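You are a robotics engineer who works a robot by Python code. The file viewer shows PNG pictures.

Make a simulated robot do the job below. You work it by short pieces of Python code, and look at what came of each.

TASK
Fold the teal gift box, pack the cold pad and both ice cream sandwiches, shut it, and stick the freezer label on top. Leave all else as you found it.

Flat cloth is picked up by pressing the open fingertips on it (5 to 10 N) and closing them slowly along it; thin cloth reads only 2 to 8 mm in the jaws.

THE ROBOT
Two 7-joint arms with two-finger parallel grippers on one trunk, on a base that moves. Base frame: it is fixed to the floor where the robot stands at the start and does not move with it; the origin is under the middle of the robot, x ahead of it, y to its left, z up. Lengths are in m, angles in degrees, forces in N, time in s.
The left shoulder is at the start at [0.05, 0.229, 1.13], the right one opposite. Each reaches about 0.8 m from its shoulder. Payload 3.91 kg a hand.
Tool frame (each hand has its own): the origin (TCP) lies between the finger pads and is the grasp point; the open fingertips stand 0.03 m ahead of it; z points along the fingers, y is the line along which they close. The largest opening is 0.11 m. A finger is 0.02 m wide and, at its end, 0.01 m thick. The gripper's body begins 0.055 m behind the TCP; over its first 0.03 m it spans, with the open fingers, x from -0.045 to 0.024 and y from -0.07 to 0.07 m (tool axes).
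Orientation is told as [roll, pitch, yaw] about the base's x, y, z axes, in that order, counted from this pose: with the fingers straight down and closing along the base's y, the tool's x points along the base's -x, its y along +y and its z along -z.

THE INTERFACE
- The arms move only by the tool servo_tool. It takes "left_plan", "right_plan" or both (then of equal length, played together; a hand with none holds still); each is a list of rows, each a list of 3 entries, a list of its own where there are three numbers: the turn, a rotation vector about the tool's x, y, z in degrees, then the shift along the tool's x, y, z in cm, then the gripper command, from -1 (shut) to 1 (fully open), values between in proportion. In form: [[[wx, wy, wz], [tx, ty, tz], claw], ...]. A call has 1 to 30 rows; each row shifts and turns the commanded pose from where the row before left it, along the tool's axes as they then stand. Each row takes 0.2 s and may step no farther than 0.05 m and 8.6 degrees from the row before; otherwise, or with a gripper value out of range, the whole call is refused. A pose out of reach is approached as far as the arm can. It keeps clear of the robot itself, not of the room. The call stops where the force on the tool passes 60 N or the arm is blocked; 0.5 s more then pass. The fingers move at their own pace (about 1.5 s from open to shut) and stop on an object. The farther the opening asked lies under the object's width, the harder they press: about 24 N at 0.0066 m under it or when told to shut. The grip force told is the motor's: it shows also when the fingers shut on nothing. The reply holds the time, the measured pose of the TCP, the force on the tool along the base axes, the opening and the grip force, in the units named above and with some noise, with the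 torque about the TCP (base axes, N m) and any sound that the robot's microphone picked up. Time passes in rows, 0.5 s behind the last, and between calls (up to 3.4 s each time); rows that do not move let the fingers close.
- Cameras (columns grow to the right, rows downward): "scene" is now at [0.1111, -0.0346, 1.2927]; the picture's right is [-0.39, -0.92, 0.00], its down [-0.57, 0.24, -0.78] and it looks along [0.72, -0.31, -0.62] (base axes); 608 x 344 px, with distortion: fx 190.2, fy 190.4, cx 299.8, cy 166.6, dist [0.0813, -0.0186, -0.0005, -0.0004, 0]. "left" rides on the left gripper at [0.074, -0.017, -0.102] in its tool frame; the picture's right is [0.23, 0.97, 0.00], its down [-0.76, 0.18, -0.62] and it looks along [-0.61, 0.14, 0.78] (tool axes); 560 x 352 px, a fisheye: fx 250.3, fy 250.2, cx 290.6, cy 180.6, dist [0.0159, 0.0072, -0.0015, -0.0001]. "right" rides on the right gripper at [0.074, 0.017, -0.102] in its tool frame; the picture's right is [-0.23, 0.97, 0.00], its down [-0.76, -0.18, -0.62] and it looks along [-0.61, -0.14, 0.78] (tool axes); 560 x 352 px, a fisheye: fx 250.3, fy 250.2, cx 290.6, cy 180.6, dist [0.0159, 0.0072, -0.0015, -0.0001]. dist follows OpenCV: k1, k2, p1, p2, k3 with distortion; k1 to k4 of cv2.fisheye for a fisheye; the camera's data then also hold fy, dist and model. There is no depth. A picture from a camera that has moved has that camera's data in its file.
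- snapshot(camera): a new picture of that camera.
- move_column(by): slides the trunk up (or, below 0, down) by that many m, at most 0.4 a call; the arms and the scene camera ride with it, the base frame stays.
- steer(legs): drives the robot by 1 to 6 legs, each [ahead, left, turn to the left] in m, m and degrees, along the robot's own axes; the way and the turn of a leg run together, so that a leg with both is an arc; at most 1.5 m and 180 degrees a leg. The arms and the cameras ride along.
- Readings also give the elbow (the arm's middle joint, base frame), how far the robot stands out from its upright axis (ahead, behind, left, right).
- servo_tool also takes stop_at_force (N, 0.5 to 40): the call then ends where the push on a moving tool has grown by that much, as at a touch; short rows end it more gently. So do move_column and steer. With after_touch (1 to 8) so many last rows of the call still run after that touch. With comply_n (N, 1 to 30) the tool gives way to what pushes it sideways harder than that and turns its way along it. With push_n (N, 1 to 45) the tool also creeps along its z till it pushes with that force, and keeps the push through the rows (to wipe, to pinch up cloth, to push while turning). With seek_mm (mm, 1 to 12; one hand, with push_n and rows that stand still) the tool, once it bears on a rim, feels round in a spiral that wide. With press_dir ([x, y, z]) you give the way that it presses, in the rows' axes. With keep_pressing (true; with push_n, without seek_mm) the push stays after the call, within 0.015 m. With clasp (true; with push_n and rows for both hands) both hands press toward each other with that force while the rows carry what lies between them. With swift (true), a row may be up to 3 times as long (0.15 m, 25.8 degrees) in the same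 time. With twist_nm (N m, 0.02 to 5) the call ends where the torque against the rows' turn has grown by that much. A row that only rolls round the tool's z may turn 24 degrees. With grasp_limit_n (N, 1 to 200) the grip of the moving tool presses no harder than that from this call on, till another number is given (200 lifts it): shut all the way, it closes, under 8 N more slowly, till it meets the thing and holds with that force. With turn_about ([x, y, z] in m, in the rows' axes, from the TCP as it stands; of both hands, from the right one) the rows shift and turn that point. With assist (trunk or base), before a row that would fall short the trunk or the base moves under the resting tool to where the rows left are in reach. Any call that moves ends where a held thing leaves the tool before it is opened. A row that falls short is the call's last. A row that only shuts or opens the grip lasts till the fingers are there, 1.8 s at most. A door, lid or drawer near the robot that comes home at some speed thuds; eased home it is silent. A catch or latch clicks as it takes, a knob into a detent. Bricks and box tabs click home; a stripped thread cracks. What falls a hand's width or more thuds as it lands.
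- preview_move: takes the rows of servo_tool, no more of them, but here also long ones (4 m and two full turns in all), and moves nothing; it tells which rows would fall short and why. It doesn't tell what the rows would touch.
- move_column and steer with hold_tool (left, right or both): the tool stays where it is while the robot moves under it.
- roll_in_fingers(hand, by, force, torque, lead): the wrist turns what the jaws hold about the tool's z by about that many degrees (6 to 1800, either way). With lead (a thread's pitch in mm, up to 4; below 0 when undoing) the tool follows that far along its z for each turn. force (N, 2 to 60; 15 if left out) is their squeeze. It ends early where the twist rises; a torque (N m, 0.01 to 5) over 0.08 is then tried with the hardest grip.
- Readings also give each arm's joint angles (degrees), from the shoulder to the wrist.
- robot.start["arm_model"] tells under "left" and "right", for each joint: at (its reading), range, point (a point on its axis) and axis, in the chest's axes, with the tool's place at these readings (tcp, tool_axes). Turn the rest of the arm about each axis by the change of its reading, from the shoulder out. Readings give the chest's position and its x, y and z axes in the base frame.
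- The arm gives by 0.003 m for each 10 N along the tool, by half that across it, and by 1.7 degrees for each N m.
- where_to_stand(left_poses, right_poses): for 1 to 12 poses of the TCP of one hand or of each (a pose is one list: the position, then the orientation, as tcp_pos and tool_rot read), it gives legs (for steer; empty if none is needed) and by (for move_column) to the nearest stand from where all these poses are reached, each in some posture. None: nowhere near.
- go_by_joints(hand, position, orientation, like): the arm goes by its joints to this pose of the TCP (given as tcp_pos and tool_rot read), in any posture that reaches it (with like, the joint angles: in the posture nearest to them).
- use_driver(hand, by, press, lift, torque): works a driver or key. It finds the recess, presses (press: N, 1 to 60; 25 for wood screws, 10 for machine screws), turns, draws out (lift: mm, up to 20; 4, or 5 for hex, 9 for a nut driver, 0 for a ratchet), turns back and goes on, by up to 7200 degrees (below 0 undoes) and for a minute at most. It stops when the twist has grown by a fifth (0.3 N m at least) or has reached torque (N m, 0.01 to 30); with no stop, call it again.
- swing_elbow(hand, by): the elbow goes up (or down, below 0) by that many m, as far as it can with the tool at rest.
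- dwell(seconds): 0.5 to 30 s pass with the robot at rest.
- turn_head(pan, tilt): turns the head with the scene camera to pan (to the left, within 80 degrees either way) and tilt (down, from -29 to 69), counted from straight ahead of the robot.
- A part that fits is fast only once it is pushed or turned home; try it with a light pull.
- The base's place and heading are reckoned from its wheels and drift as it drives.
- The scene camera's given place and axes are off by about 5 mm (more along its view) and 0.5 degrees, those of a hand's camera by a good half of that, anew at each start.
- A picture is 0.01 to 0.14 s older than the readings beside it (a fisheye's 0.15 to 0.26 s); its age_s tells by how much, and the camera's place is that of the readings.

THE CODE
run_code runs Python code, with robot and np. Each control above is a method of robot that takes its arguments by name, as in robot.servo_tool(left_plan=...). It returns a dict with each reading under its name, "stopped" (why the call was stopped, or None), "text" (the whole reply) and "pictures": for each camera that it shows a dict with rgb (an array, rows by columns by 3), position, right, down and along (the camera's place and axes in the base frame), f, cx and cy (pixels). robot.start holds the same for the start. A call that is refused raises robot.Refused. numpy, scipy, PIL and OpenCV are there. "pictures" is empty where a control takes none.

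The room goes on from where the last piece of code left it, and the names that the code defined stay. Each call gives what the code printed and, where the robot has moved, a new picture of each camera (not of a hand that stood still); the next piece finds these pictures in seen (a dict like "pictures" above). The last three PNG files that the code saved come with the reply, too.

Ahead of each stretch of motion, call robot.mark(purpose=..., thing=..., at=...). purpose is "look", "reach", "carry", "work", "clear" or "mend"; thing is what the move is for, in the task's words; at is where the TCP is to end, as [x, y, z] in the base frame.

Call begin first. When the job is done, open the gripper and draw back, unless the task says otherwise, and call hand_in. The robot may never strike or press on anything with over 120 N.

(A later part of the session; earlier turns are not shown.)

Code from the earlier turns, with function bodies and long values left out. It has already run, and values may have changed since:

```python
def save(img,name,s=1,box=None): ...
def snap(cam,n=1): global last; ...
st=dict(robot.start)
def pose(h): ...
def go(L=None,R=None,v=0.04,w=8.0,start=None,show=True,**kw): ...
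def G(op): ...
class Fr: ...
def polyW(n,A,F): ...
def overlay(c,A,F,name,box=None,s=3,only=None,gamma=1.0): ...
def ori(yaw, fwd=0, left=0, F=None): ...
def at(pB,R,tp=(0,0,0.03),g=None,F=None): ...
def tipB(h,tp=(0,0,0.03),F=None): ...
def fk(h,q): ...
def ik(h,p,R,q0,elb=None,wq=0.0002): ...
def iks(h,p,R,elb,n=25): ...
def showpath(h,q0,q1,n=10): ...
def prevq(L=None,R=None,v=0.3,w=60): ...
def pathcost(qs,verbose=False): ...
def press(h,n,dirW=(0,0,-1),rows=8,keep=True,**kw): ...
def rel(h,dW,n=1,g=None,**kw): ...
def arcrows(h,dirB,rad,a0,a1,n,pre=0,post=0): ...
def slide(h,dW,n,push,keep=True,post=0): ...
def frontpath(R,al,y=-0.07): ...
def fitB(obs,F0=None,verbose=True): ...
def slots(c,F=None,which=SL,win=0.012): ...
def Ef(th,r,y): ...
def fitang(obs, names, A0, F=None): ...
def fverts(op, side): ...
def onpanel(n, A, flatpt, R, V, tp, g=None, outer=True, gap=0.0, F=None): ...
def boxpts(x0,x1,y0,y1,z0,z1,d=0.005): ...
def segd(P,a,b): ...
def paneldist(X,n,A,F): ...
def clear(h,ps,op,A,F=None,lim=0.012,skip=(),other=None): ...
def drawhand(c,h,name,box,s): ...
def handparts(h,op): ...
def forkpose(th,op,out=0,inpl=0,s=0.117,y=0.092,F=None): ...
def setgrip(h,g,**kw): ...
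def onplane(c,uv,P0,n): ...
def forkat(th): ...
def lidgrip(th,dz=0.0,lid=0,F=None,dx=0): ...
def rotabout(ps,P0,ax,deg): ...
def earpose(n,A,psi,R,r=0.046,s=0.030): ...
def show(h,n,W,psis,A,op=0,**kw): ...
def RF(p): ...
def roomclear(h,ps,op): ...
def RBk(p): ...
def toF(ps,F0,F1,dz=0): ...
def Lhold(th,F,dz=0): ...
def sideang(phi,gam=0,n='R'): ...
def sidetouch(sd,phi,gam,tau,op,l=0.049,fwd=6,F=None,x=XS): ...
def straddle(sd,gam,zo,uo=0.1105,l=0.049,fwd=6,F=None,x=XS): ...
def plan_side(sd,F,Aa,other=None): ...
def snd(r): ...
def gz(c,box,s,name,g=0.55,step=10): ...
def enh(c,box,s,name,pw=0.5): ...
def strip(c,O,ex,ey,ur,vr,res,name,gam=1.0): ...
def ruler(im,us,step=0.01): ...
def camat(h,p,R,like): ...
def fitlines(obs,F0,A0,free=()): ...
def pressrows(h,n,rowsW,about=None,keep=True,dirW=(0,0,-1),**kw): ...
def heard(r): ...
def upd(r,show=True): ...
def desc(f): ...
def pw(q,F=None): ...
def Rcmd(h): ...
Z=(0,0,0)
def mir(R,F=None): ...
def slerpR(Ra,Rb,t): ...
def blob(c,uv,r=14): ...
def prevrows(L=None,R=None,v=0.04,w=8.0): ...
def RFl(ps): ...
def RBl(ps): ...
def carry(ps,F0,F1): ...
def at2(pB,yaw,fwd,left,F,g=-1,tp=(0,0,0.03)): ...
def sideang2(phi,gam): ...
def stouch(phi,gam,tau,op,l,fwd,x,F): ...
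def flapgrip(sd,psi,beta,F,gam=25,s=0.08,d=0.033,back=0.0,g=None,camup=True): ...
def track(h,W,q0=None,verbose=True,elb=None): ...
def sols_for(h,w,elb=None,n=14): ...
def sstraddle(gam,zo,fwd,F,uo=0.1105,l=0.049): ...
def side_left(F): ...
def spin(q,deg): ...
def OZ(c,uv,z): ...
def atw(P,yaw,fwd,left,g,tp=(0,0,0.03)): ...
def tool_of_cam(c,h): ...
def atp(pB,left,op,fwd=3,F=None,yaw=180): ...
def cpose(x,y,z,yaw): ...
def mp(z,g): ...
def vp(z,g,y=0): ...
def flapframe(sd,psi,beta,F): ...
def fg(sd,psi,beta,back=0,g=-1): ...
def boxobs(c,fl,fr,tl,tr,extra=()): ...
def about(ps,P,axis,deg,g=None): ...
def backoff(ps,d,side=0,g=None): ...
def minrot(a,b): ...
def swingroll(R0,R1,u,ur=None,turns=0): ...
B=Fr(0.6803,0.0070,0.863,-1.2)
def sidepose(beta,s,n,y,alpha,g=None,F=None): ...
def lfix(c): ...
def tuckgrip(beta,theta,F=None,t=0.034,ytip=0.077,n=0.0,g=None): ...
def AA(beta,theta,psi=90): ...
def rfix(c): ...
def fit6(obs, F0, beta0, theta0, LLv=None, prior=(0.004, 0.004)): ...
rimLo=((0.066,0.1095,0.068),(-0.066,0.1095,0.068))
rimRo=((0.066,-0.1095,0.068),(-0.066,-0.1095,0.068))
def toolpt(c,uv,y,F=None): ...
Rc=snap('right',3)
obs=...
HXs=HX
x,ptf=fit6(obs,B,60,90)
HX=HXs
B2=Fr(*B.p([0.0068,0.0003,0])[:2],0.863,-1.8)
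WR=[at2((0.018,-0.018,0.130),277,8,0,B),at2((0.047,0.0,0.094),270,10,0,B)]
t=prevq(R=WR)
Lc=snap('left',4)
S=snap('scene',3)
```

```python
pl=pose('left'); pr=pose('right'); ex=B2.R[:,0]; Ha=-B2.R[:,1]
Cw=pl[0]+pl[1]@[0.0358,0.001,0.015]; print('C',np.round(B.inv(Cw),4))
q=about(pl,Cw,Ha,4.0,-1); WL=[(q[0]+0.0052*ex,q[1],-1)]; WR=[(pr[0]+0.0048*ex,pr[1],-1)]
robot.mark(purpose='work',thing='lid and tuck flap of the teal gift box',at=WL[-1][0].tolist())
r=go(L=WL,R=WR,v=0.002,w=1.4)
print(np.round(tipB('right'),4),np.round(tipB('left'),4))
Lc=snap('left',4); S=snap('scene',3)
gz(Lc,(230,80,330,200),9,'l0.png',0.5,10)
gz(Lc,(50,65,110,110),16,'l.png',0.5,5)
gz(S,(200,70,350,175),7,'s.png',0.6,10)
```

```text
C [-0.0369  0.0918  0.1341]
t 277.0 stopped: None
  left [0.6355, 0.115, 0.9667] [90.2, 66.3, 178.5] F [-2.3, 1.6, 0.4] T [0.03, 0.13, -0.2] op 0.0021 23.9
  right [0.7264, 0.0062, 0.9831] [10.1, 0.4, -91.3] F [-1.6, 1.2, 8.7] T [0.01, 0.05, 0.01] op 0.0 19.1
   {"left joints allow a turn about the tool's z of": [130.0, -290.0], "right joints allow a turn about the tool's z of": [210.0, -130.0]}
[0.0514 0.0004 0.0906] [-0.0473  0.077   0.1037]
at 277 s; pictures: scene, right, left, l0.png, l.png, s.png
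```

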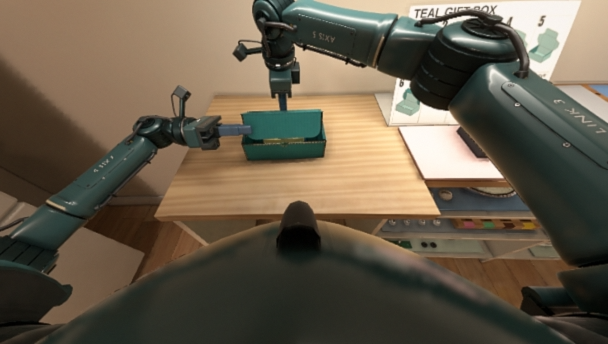

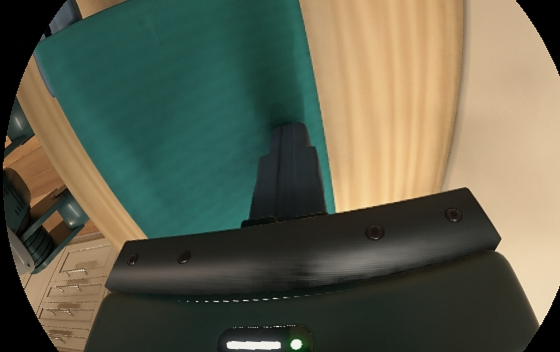

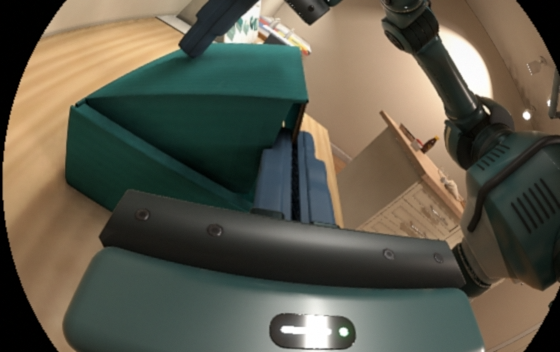

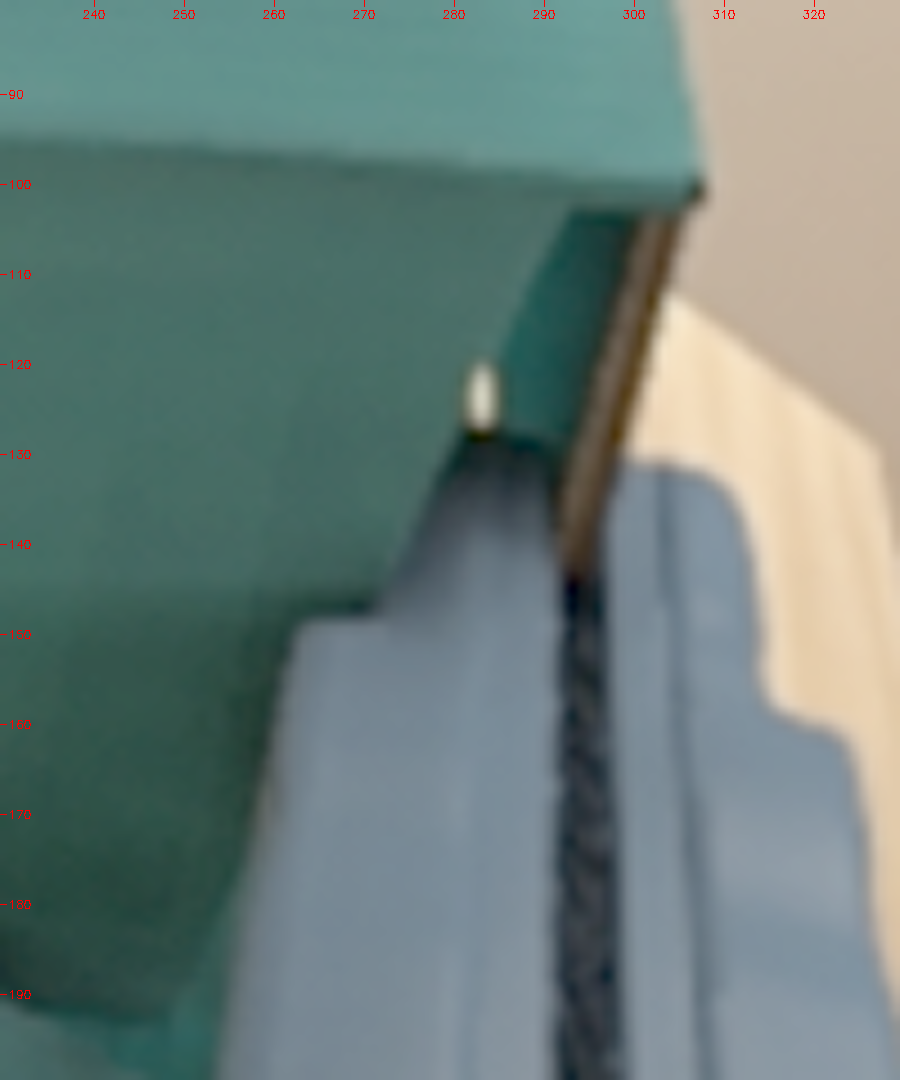

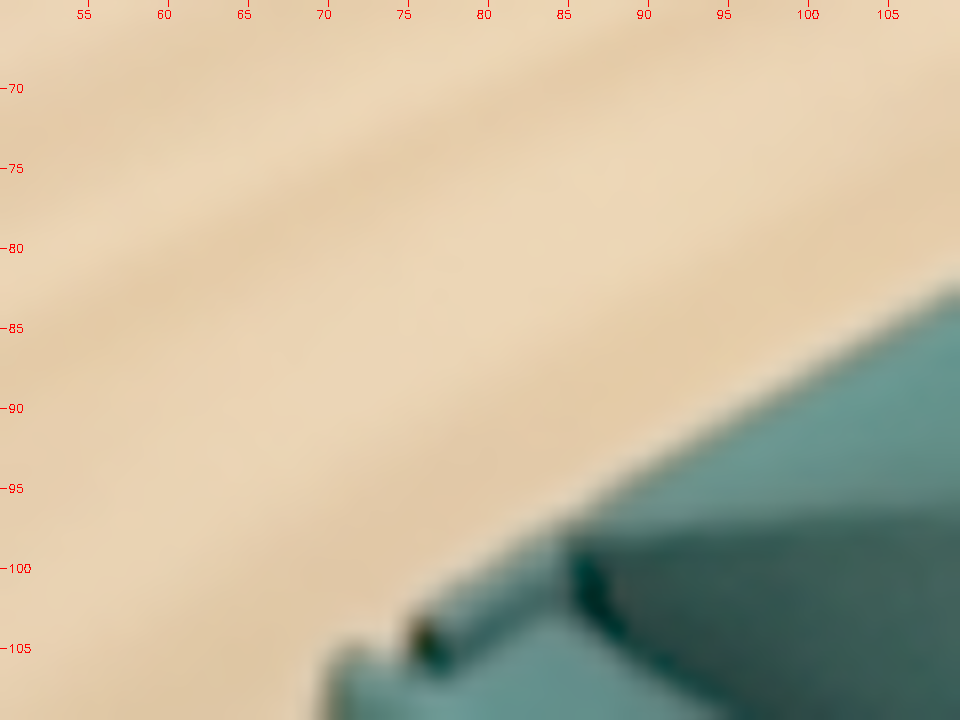

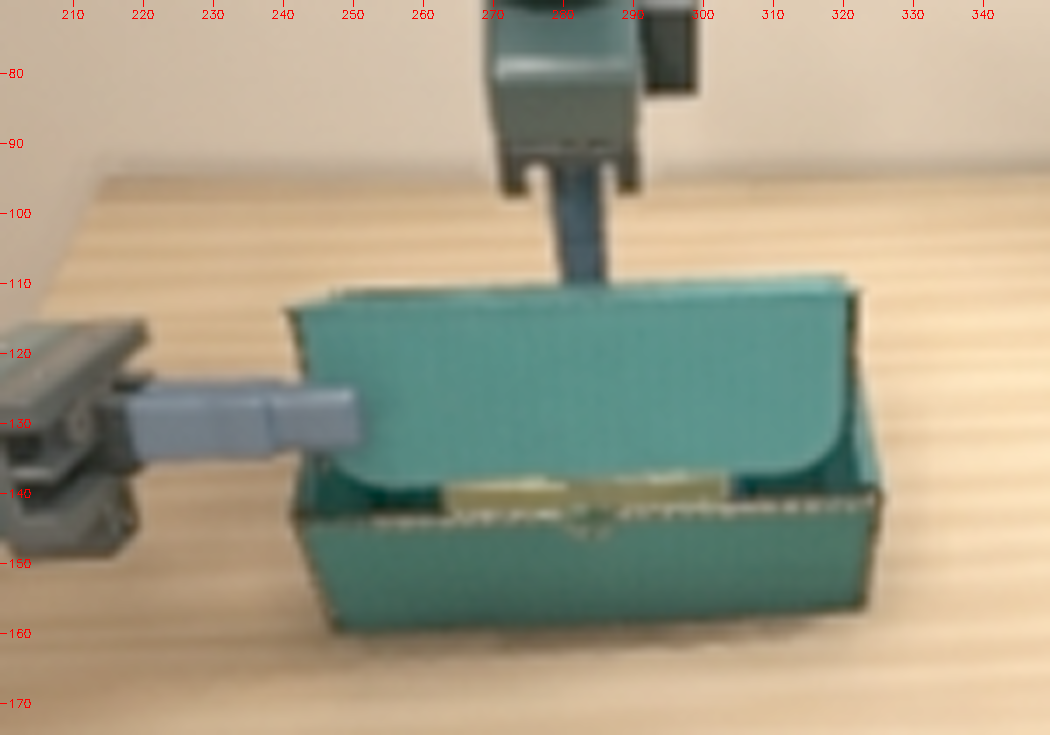

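```python
gz(Lc,(55,85,115,195),9,'l.png',0.5,5)
pl=pose('left')
def meas(c,pts):
    out={}
    for nm2,uv,y in pts:
        a,b=toolpt(c,uv,y); out[nm2]=b; print('  ',nm2,a,b)
    return out
M=meas(Lc,[('wall corner',(71.3,105),0.1095),('back wall end',(75.5,103.5),0.105),('hinge',(85.5,98),0.096),('lid corner',(306.5,100.5),0.096),('tuck top',(302.8,103.5),0.092),('tuck at finger',(294,141),0.092),('lid side',(230,95),0.097),('flap edge',(273,148),0.098),('flap tip',(248.5,192),0.0985)])
d=M['tuck at finger']-M['tuck top']; al=np.degrees(np.arctan2(-d[0],d[2])); d2=M['lid corner']-M['hinge']; be=np.degrees(np.arctan2(-d2[0],d2[2])); print('alpha',al,'beta',be)
print(st['left_force'],st['left_torque'])
```

```text
wall corner [ 0.0198 -0.1242 -0.0035] [0.0747 0.1095 0.0719]
   back wall end [ 0.0186 -0.1252  0.001 ] [0.0751 0.105  0.0704]
   hinge [ 0.0181 -0.1251  0.01  ] [0.0747 0.096  0.07  ]
   lid corner [ 0.0343 -0.0002  0.011 ] [-0.0332  0.096   0.135 ]
   tuck top [ 0.0309 -0.001   0.015 ] [-0.0338  0.092   0.1316]
   tuck at finger [ 0.0088 -0.0002  0.015 ] [-0.0434  0.092   0.1117]
   lid side [ 0.03   -0.0365  0.0097] [-0.0017  0.097   0.1165]
   flap edge [ 0.0056 -0.0108  0.0089] [-0.035   0.098   0.1045]
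   flap tip [-0.0273 -0.0196  0.0084] [-0.0402  0.0985  0.0708]
alpha 154.2467780054586 beta 58.93483511450135
Traceback (most recent call last):
  File "code181", line 11, in <module>
    print(st['left_force'],st['left_torque'])
          ~~^^^^^^^^^^^^^^
KeyError: 'left_force'
at 277 s; pictures: l.png
```

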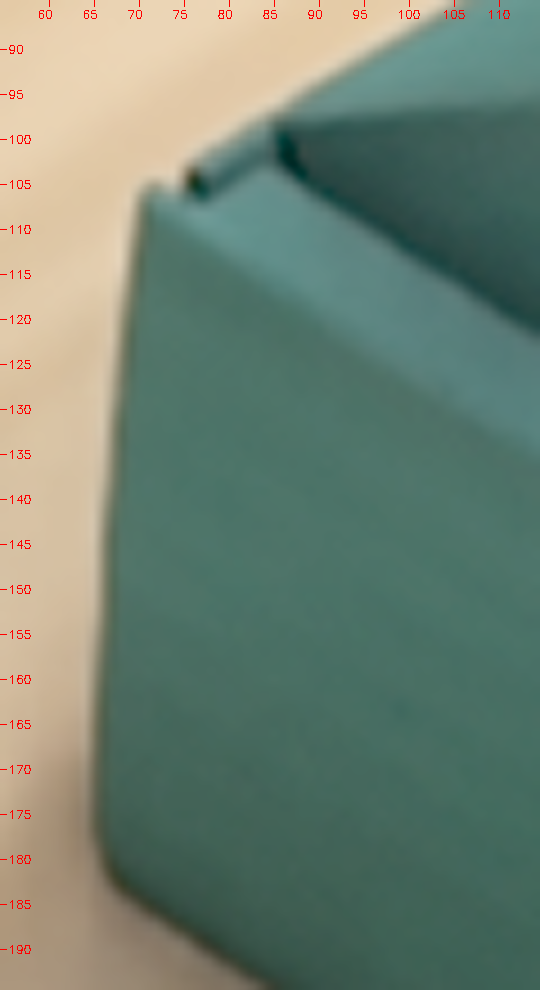

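```python
pl=pose('left'); pr=pose('right')
Cw=pl[0]+pl[1]@[0.0345,0.0,0.015]
q=about(pl,Cw,Ha,2.5,-1); dz=np.array([0,0,-0.0042])
WL=[None,(q[0]+0.0036*ex,q[1],-1)]; WR=[(pr[0]+dz,pr[1],-1),(pr[0]+dz+0.0036*ex,pr[1],-1)]
robot.mark(purpose='work',thing='lid and tuck flap of the teal gift box',at=WL[-1][0].tolist())
r=go(L=WL,R=WR,v=0.0022,w=1.4)
print(np.round(tipB('right'),4),np.round(tipB('left'),4))
Lc=snap('left',4); S=snap('scene',3)
gz(Lc,(230,80,330,200),9,'l0.png',0.5,10)
gz(Lc,(60,90,120,140),16,'l.png',0.5,5)
gz(S,(200,70,350,175),7,'s.png',0.6,10)
```

```text
t 278.3 stopped: None
  left [0.6397, 0.116, 0.9656] [90.3, 68.4, 178.8] F [-2.4, 1.2, 0.2] T [0.05, 0.3, -0.27] op 0.0021 24.1
  right [0.7303, 0.0052, 0.9821] [10.2, 0.3, -91.3] F [-2.0, -0.8, 14.0] T [-0.03, 0.14, 0.02] op 0.0 18.2
   {"left joints allow a turn about the tool's z of": [120.0, -290.0], "right joints allow a turn about the tool's z of": [210.0, -130.0]}
[ 0.0553 -0.0006  0.0896] [-0.043   0.0781  0.1027]
at 278 s; pictures: scene, right, left, l0.png, l.png, s.png
```

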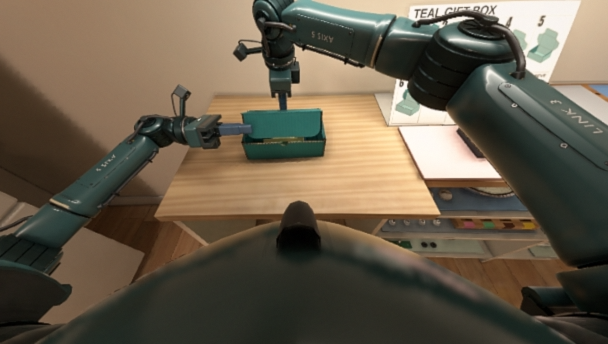

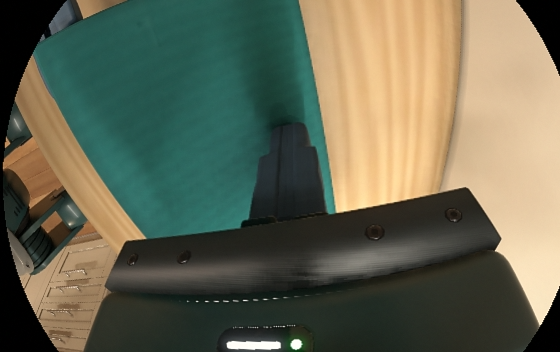

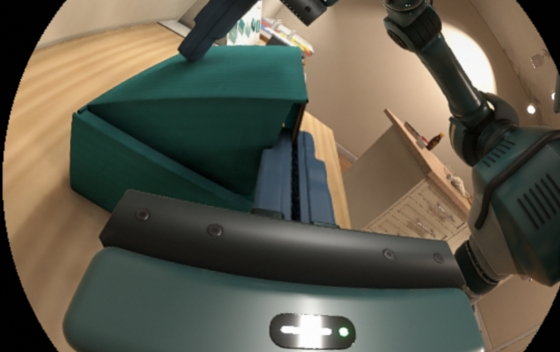

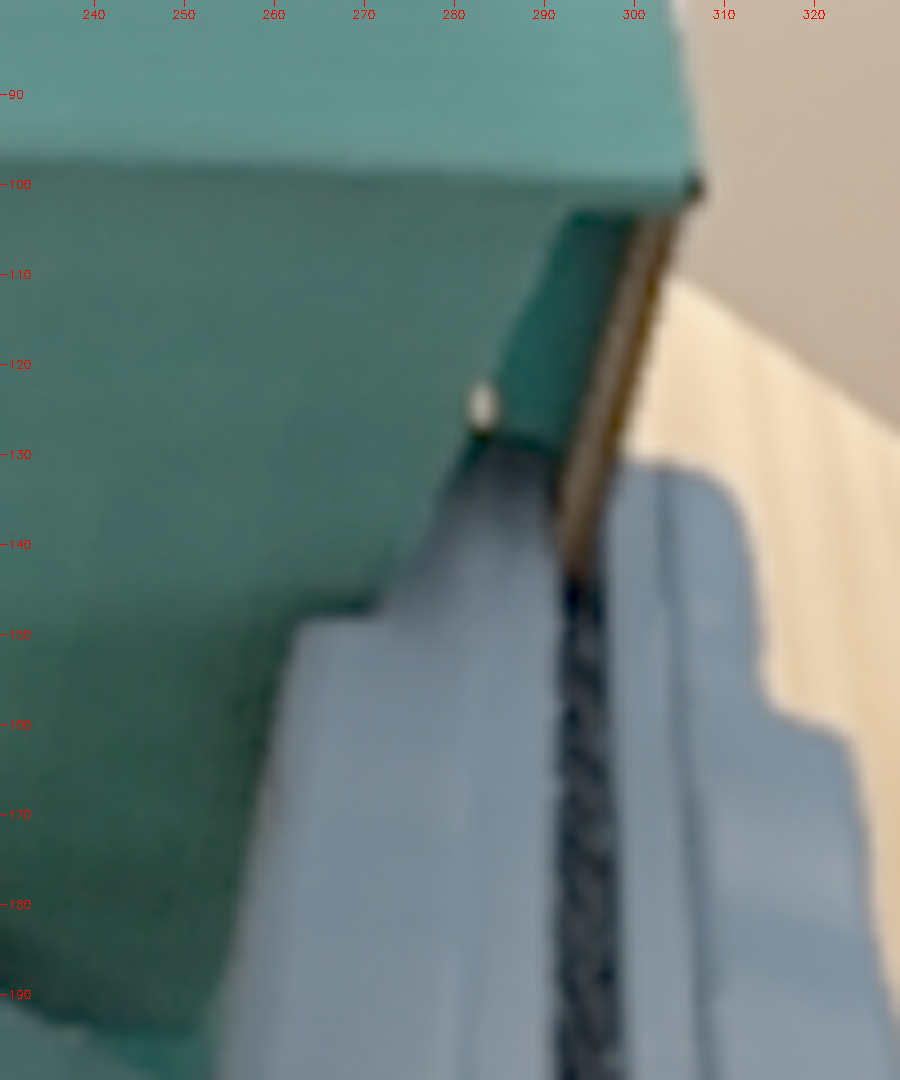

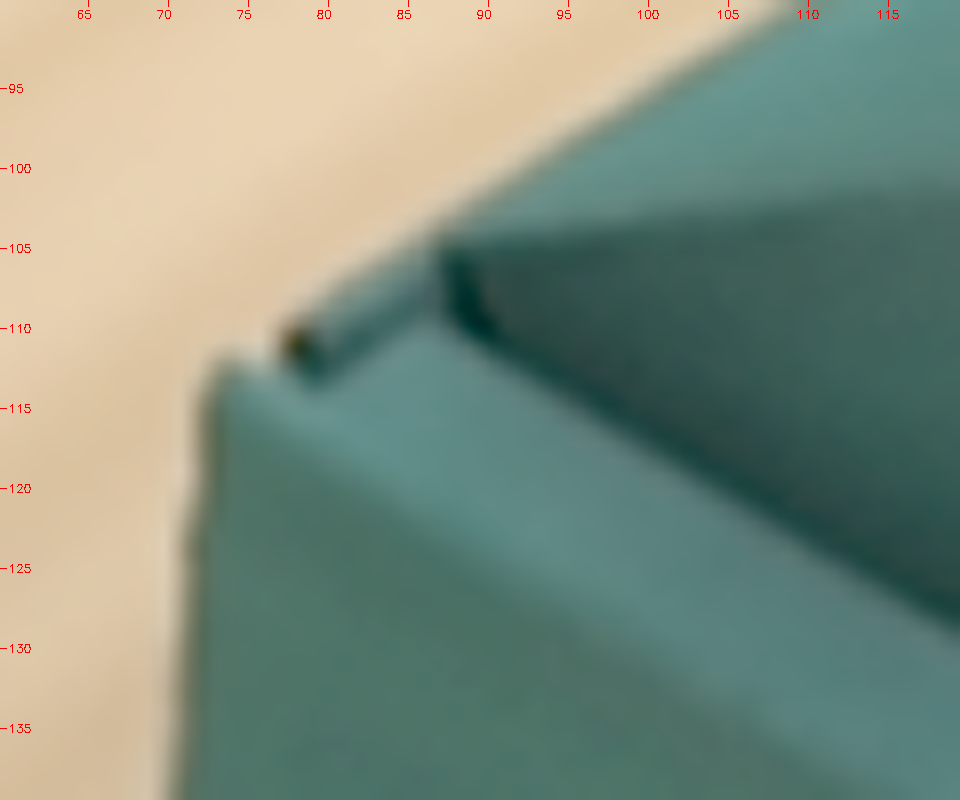

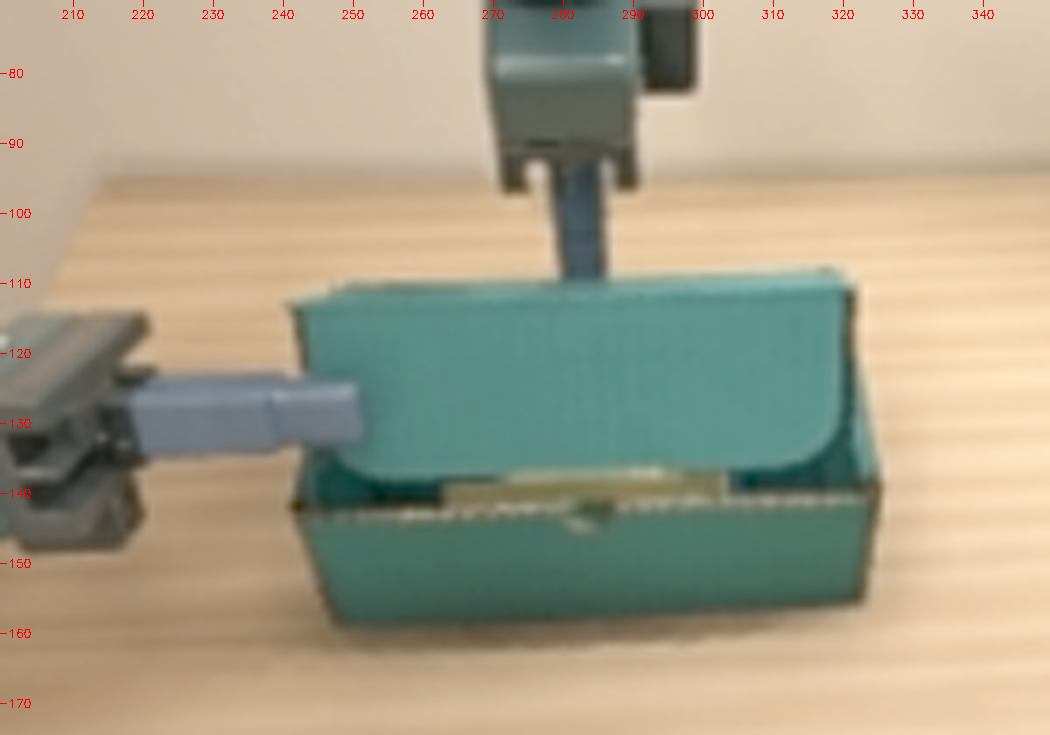

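```python
pl=pose('left'); pr=pose('right')
M=meas(Lc,[('wall corner',(73.5,111.8),0.1095),('hinge',(87.5,104.5),0.096),('lid corner',(306.5,100.3),0.096),('tuck top',(302.6,103.5),0.092),('tuck at finger',(293.8,141),0.092)])
Hp=B.p([M['hinge'][0]-0.001,0,0.067])
N=12; WL=[about(pl,Hp,Ha,9.0*(i+1)/N,-1) for i in range(N)]
tipR=pr[0]+pr[1]@[0,0,0.03]-0.006*ex
WR=[(pr[0]+(about((tipR,pr[1]),Hp,Ha,9.0*(i+1)/N)[0]-tipR),pr[1],-1) for i in range(N)]
print(pw(WL[-1]),pw(WR[-1]))
robot.mark(purpose='work',thing='lid of the teal gift box',at=WL[-1][0].tolist())
r=go(L=WL,R=WR,v=0.01,w=2,stop_at_force=5)
print(np.round(tipB('right'),4),np.round(tipB('left'),4))
Lc=snap('left',4); S=snap('scene',6)
save(Lc['rgb'],'l0.png',2)
gz(Lc,(200,120,360,230),7,'l.png',0.5,10)
gz(S,(225,95,340,170),10,'s.png',0.6,10)
```

```text
wall corner [ 0.0163 -0.1233 -0.002 ] [0.0778 0.1095 0.0724]
   hinge [ 0.0145 -0.124   0.0115] [0.0777 0.096  0.0705]
   lid corner [0.0351 0.0002 0.0121] [-0.0302  0.096   0.1353]
   tuck top [ 0.0316 -0.0007  0.0161] [-0.0307  0.092   0.1318]
   tuck at finger [0.0095 0.0001 0.0161] [-0.0395  0.092   0.1115]
([-0.0471, 0.0782, 0.0834], [90.7, 77.4, -179.6], 0.0) ([0.0521, -0.0006, 0.085], [10.2, 0.3, -90.1], 0.0)
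t 281.0 stopped: None
  left [0.6376, 0.116, 0.9485] [90.6, 77.4, 178.9] F [-1.7, 1.2, -1.1] T [-0.24, 0.29, -0.03] op 0.002 23.6
  right [0.7266, 0.0061, 0.9766] [10.3, 0.3, -91.3] F [-0.4, -1.3, 13.0] T [-0.06, 0.05, 0.0] op 0.0 18.7
   {"left joints allow a turn about the tool's z of": [110.0, -300.0], "right joints allow a turn about the tool's z of": [210.0, -130.0]}
[0.0517 0.0002 0.0841] [-0.0452  0.0781  0.0856]
at 281 s; pictures: scene, right, left, l0.png, l.png, s.png
```

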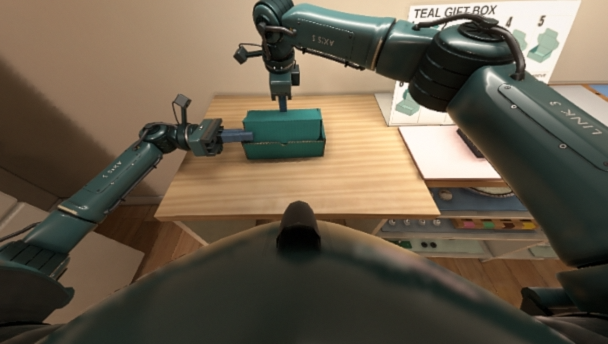

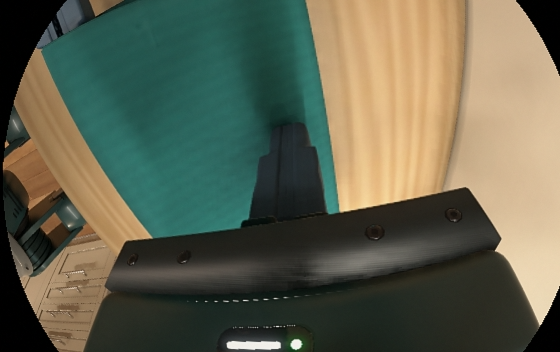

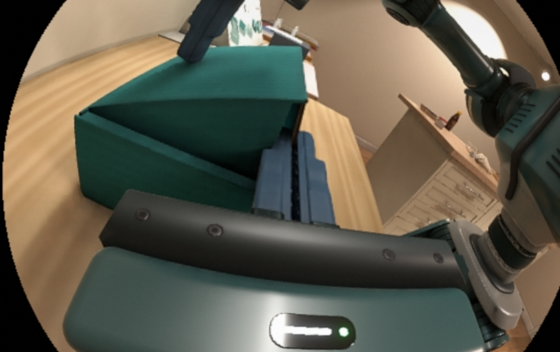

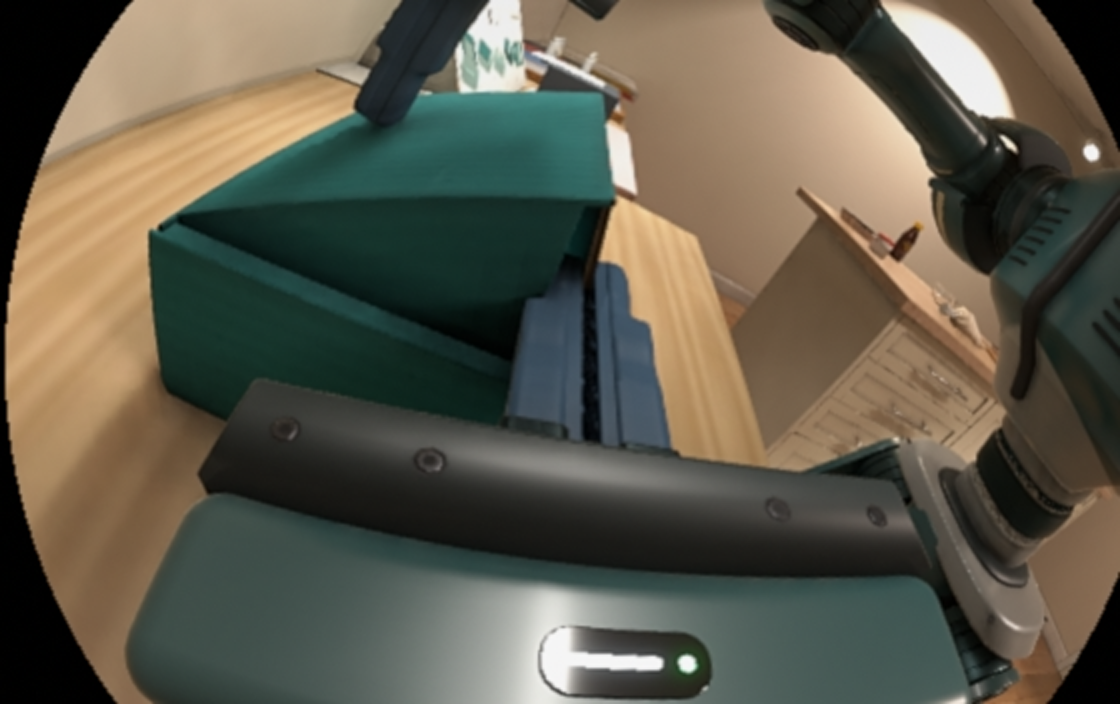

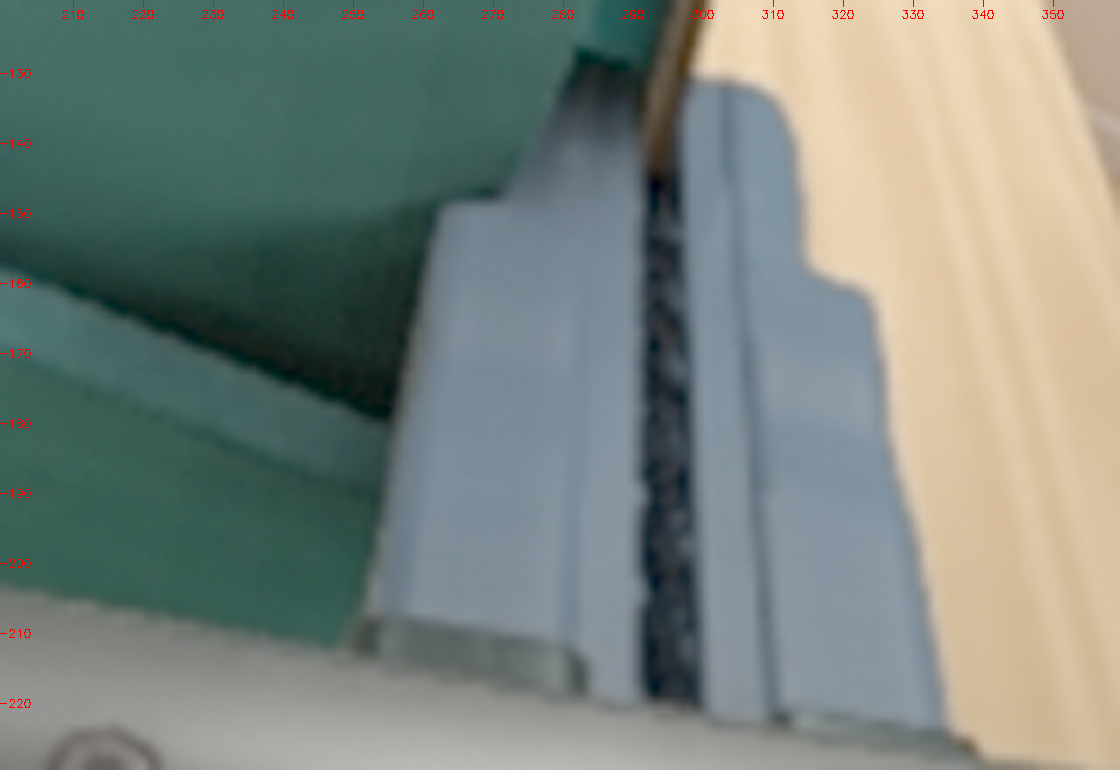

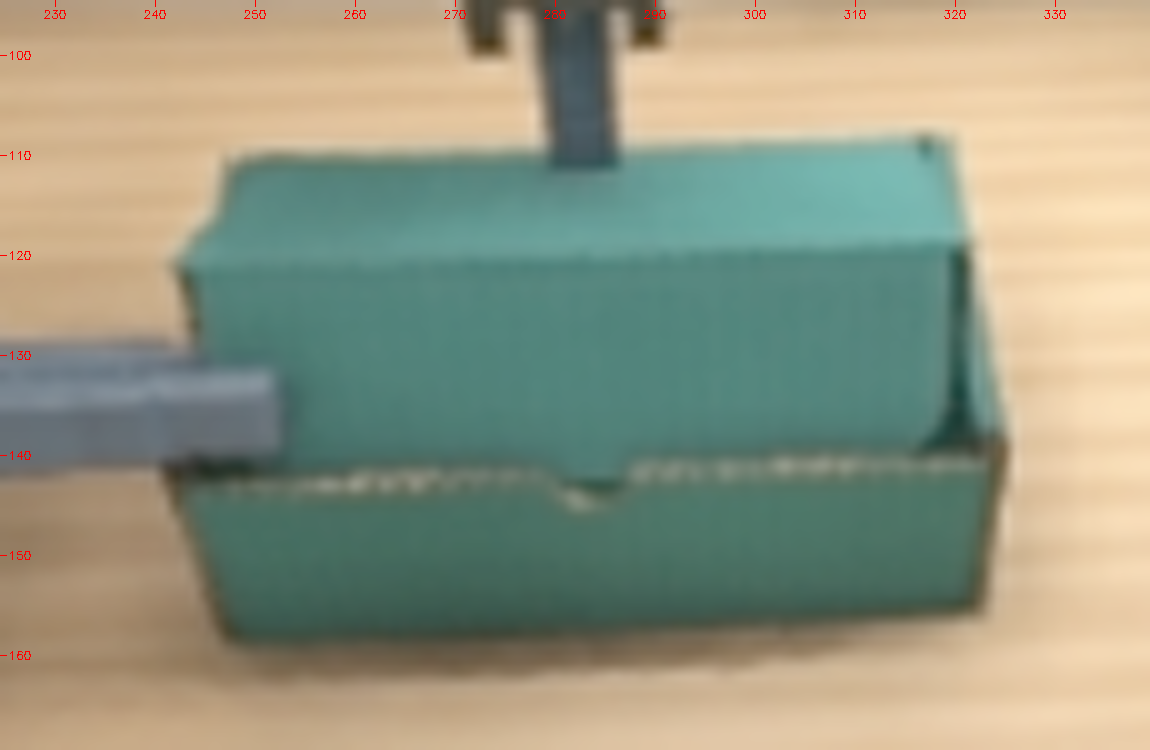

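```python
pl=pose('left'); pr=pose('right')
N=5; tot=2.4; WL=[about(pl,Hp,Ha,tot*(i+1)/N,-1) for i in range(N)]
tipR=pr[0]+pr[1]@[0,0,0.03]-0.006*ex
WR=[(pr[0]+(about((tipR,pr[1]),Hp,Ha,tot*(i+1)/N)[0]-tipR),pr[1],-1) for i in range(N)]
robot.mark(purpose='work',thing='lid of the teal gift box',at=WL[-1][0].tolist())
r=go(L=WL,R=WR,v=0.01,w=2,stop_at_force=4)
print(np.round(tipB('right'),4),np.round(tipB('left'),4))
Lc=snap('left',4); S=snap('scene',6)
gz(Lc,(200,90,360,230),7,'l.png',0.5,10)
gz(S,(225,95,340,170),10,'s.png',0.6,10)
```

```text
t 282.4 stopped: None
  left [0.6366, 0.1156, 0.9435] [90.7, 79.3, 179.0] F [-2.3, 2.8, 1.3] T [0.01, 0.47, -0.12] op 0.002 24.3
  right [0.7264, 0.0052, 0.9763] [10.4, 0.3, -91.3] F [-0.3, -1.0, 12.8] T [-0.05, 0.03, -0.04] op 0.0 18.4
   {"left joints allow a turn about the tool's z of": [110.0, -300.0], "right joints allow a turn about the tool's z of": [210.0, -130.0]}
[ 0.0515 -0.0007  0.0838] [-0.0462  0.0777  0.0806]
at 282 s; pictures: scene, left, l.png, s.png
```

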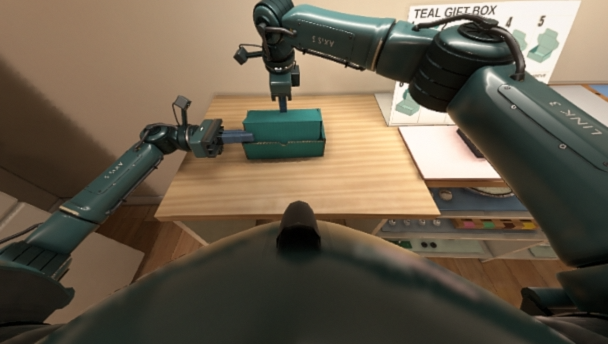

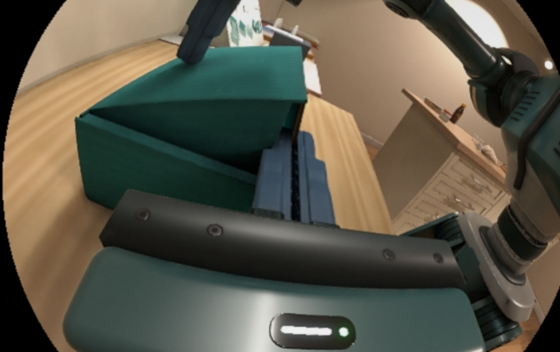

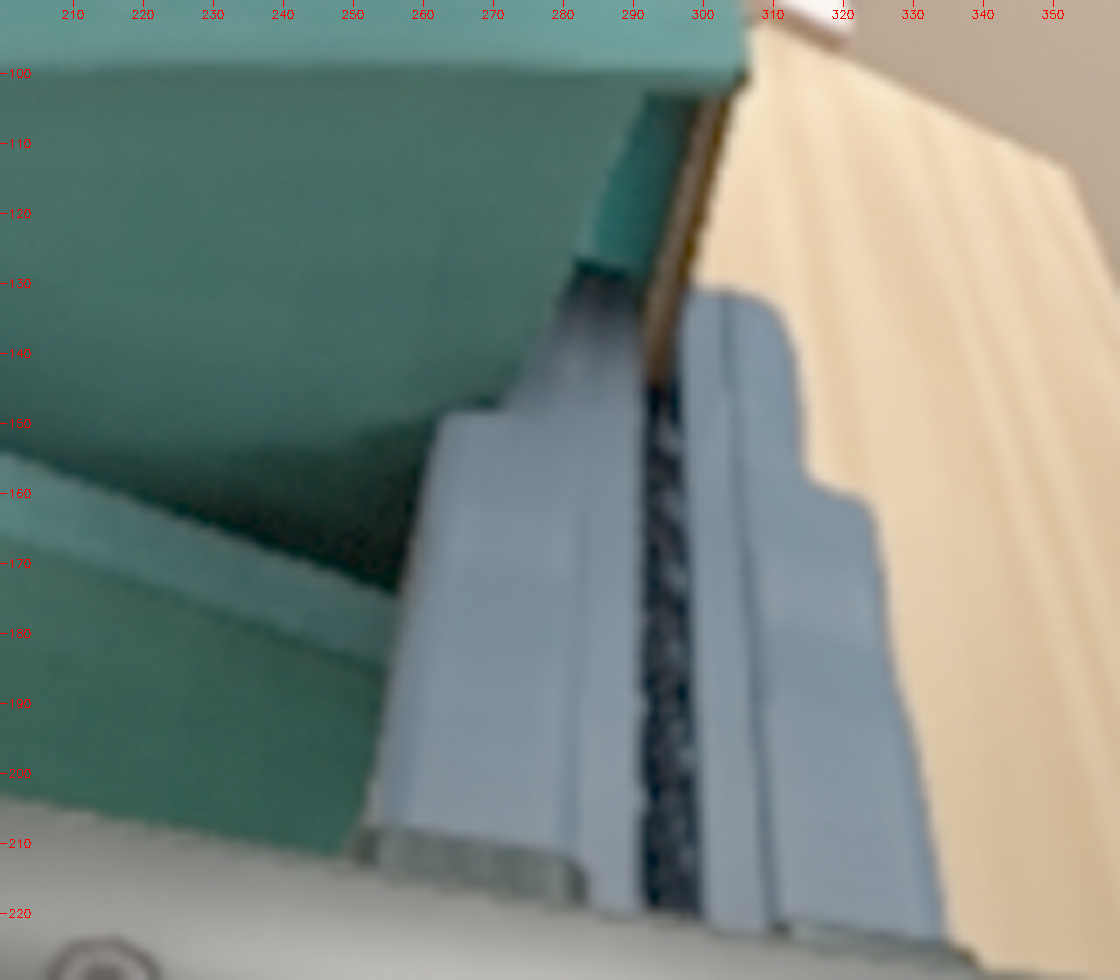

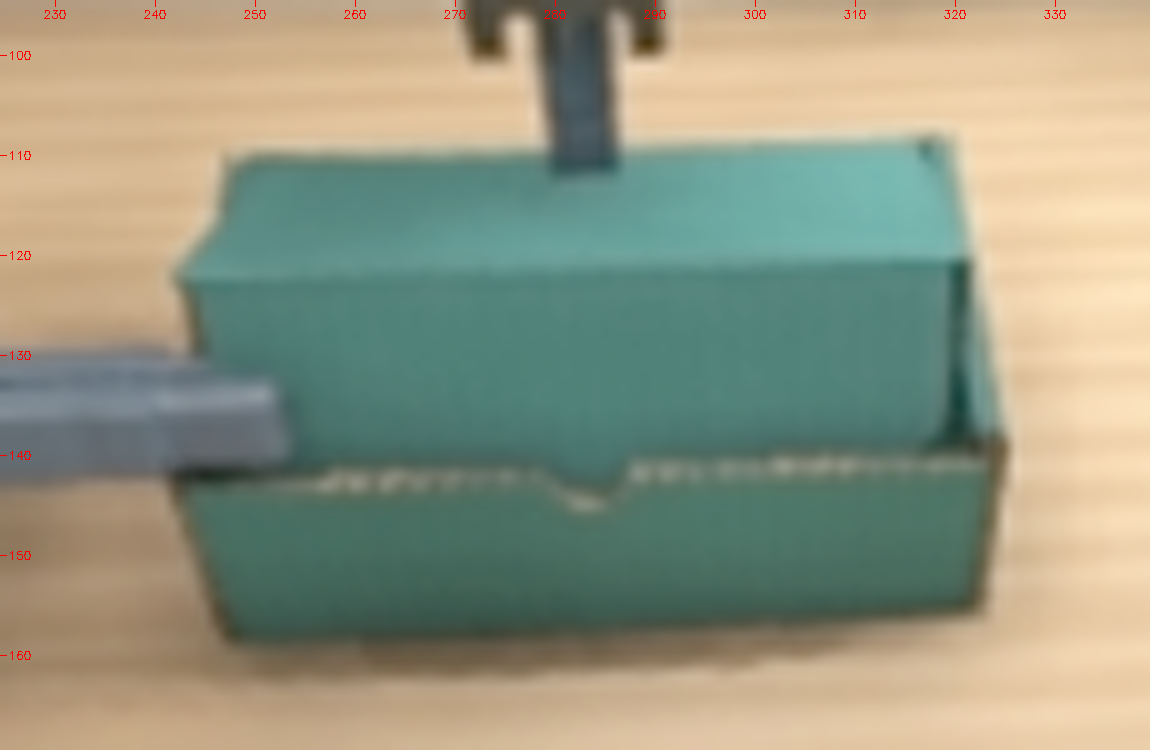

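```python
pl=pose('left'); ty=pl[1][:,1]; ey=B2.R[:,1]; up=np.array([0,0,1.])
p1=pl[0]+0.0026*ty+0.0008*up; g=G(0.0064)
WL=[(p1,pl[1],g),(p1,pl[1],g),(p1+0.0006*up+0.026*ey,pl[1],g),(p1+0.012*up+0.056*ey,pl[1],g)]
for q in WL: print(pw(q))
robot.mark(purpose='clear',thing='tuck flap of the teal gift box',at=WL[-1][0].tolist())
r=go(L=WL,v=[0.0015,0.002,0.007,0.016],w=8)
print(np.round(tipB('right'),4),np.round(tipB('left'),4))
Lc=snap('left',4); S=snap('scene',6)
save(Lc['rgb'],'l0.png',2)
gz(S,(225,95,340,170),10,'s.png',0.6,10)
```

```text
([-0.0488, 0.0777, 0.0819], [90.7, 79.3, -179.8], 0.0064)
([-0.0488, 0.0777, 0.0819], [90.7, 79.3, -179.8], 0.0064)
([-0.0485, 0.1037, 0.0825], [90.7, 79.3, -179.8], 0.0064)
([-0.0482, 0.1337, 0.0939], [90.7, 79.3, -179.8], 0.0064)
t 285.5 stopped: None
  left [0.636, 0.1719, 0.9546] [90.3, 80.2, 178.9] F [-0.5, 0.0, 0.5] T [-0.02, -0.05, 0.0] op 0.0064 0.0
  right [0.7258, 0.008, 0.9753] [10.2, 0.9, -91.1] F [-1.9, 3.3, 10.0] T [0.13, 0.12, 0.01] op 0.0 19.1
   {"left joints allow a turn about the tool's z of": [110.0, -280.0]}
[0.0508 0.0024 0.0828] [-0.0478  0.1339  0.0916]
at 285 s; pictures: scene, left, l0.png, s.png
```

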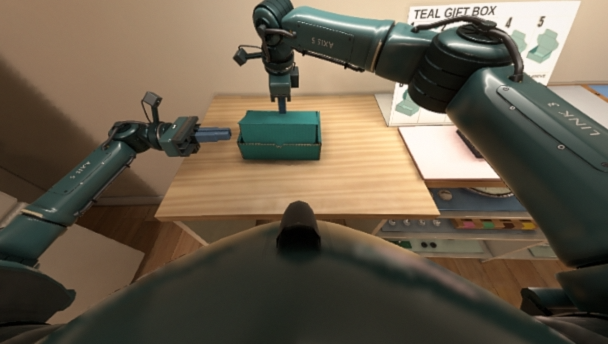

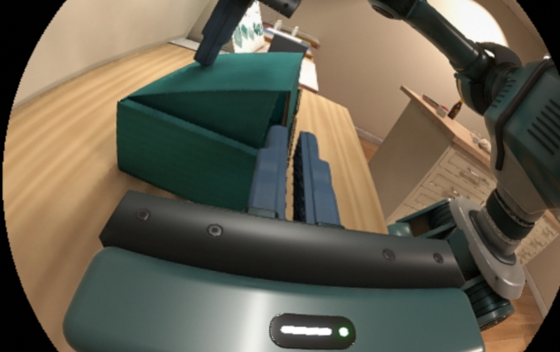

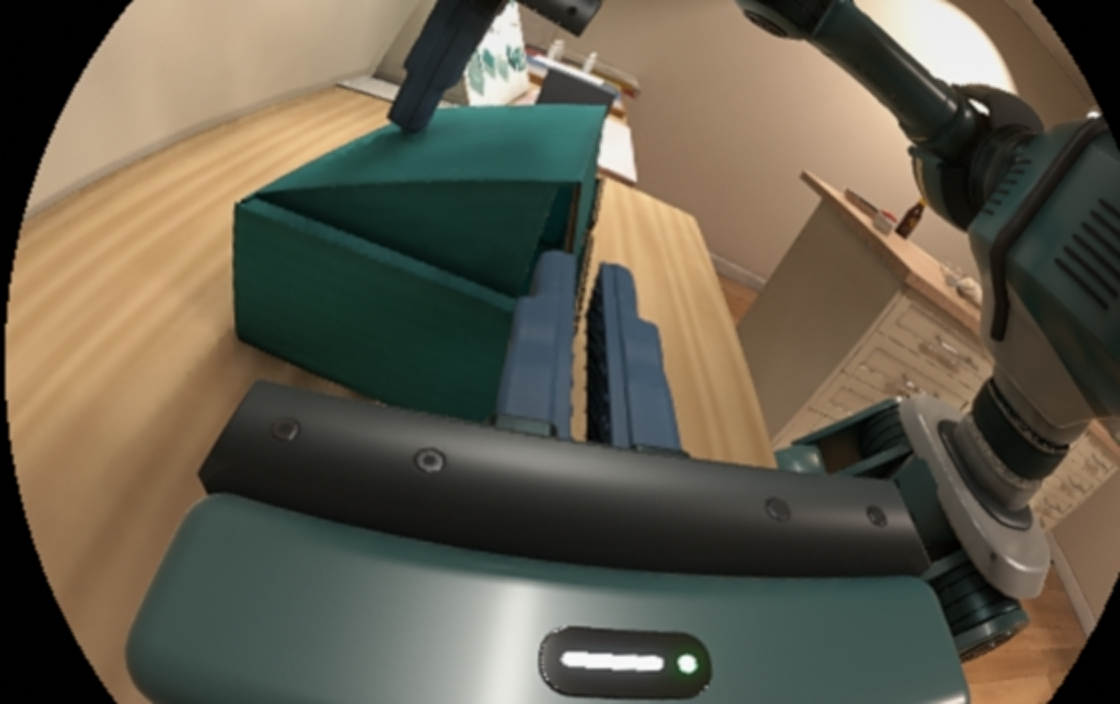

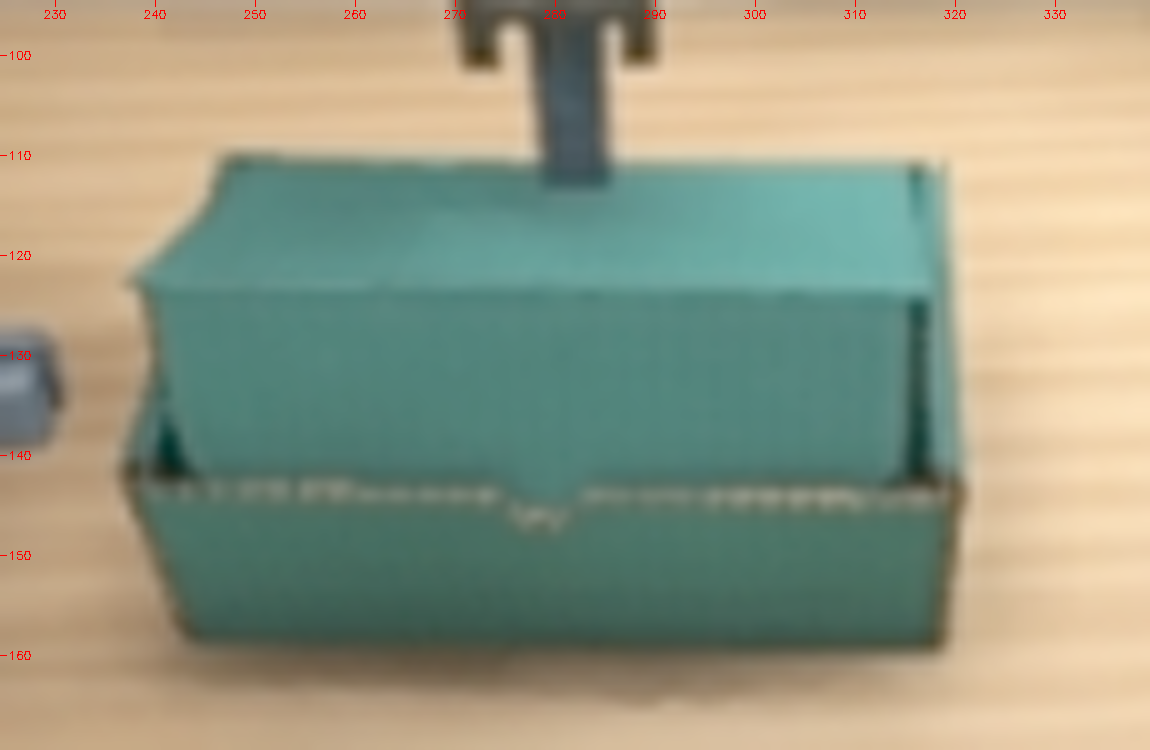

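```python
robot.mark(purpose='work',thing='lid of the teal gift box',at=(pose('right')[0]+[-0.002,0,-0.014]).tolist())
r=pressrows('right',18,[(Z,(-0.0004,-0.0002,-0.0016),-1)]*6+[(Z,Z,-1)]*4,keep=False)
print(np.round(tipB('right'),4))
Lc=snap('left',4); S=snap('scene',6); Rc=snap('right',2)
save(Lc['rgb'],'l0.png',2)
gz(S,(225,95,340,170),10,'s.png',0.6,10)
```

```text
t 287.6 stopped: None
  left [0.6366, 0.1707, 0.9552] [90.1, 80.2, 178.8] F [-0.3, 1.6, -0.1] T [0.0, -0.01, 0.01] op 0.0064 0.1
  right [0.7242, 0.0058, 0.96] [10.4, 0.7, -91.3] F [-0.5, 3.7, 16.5] T [0.04, 0.03, 0.0] op 0.0 18.6
   {"right joints allow a turn about the tool's z of": [210.0, -130.0]}
[0.0493 0.0001 0.0675]
at 288 s; pictures: scene, right, l0.png, s.png
```

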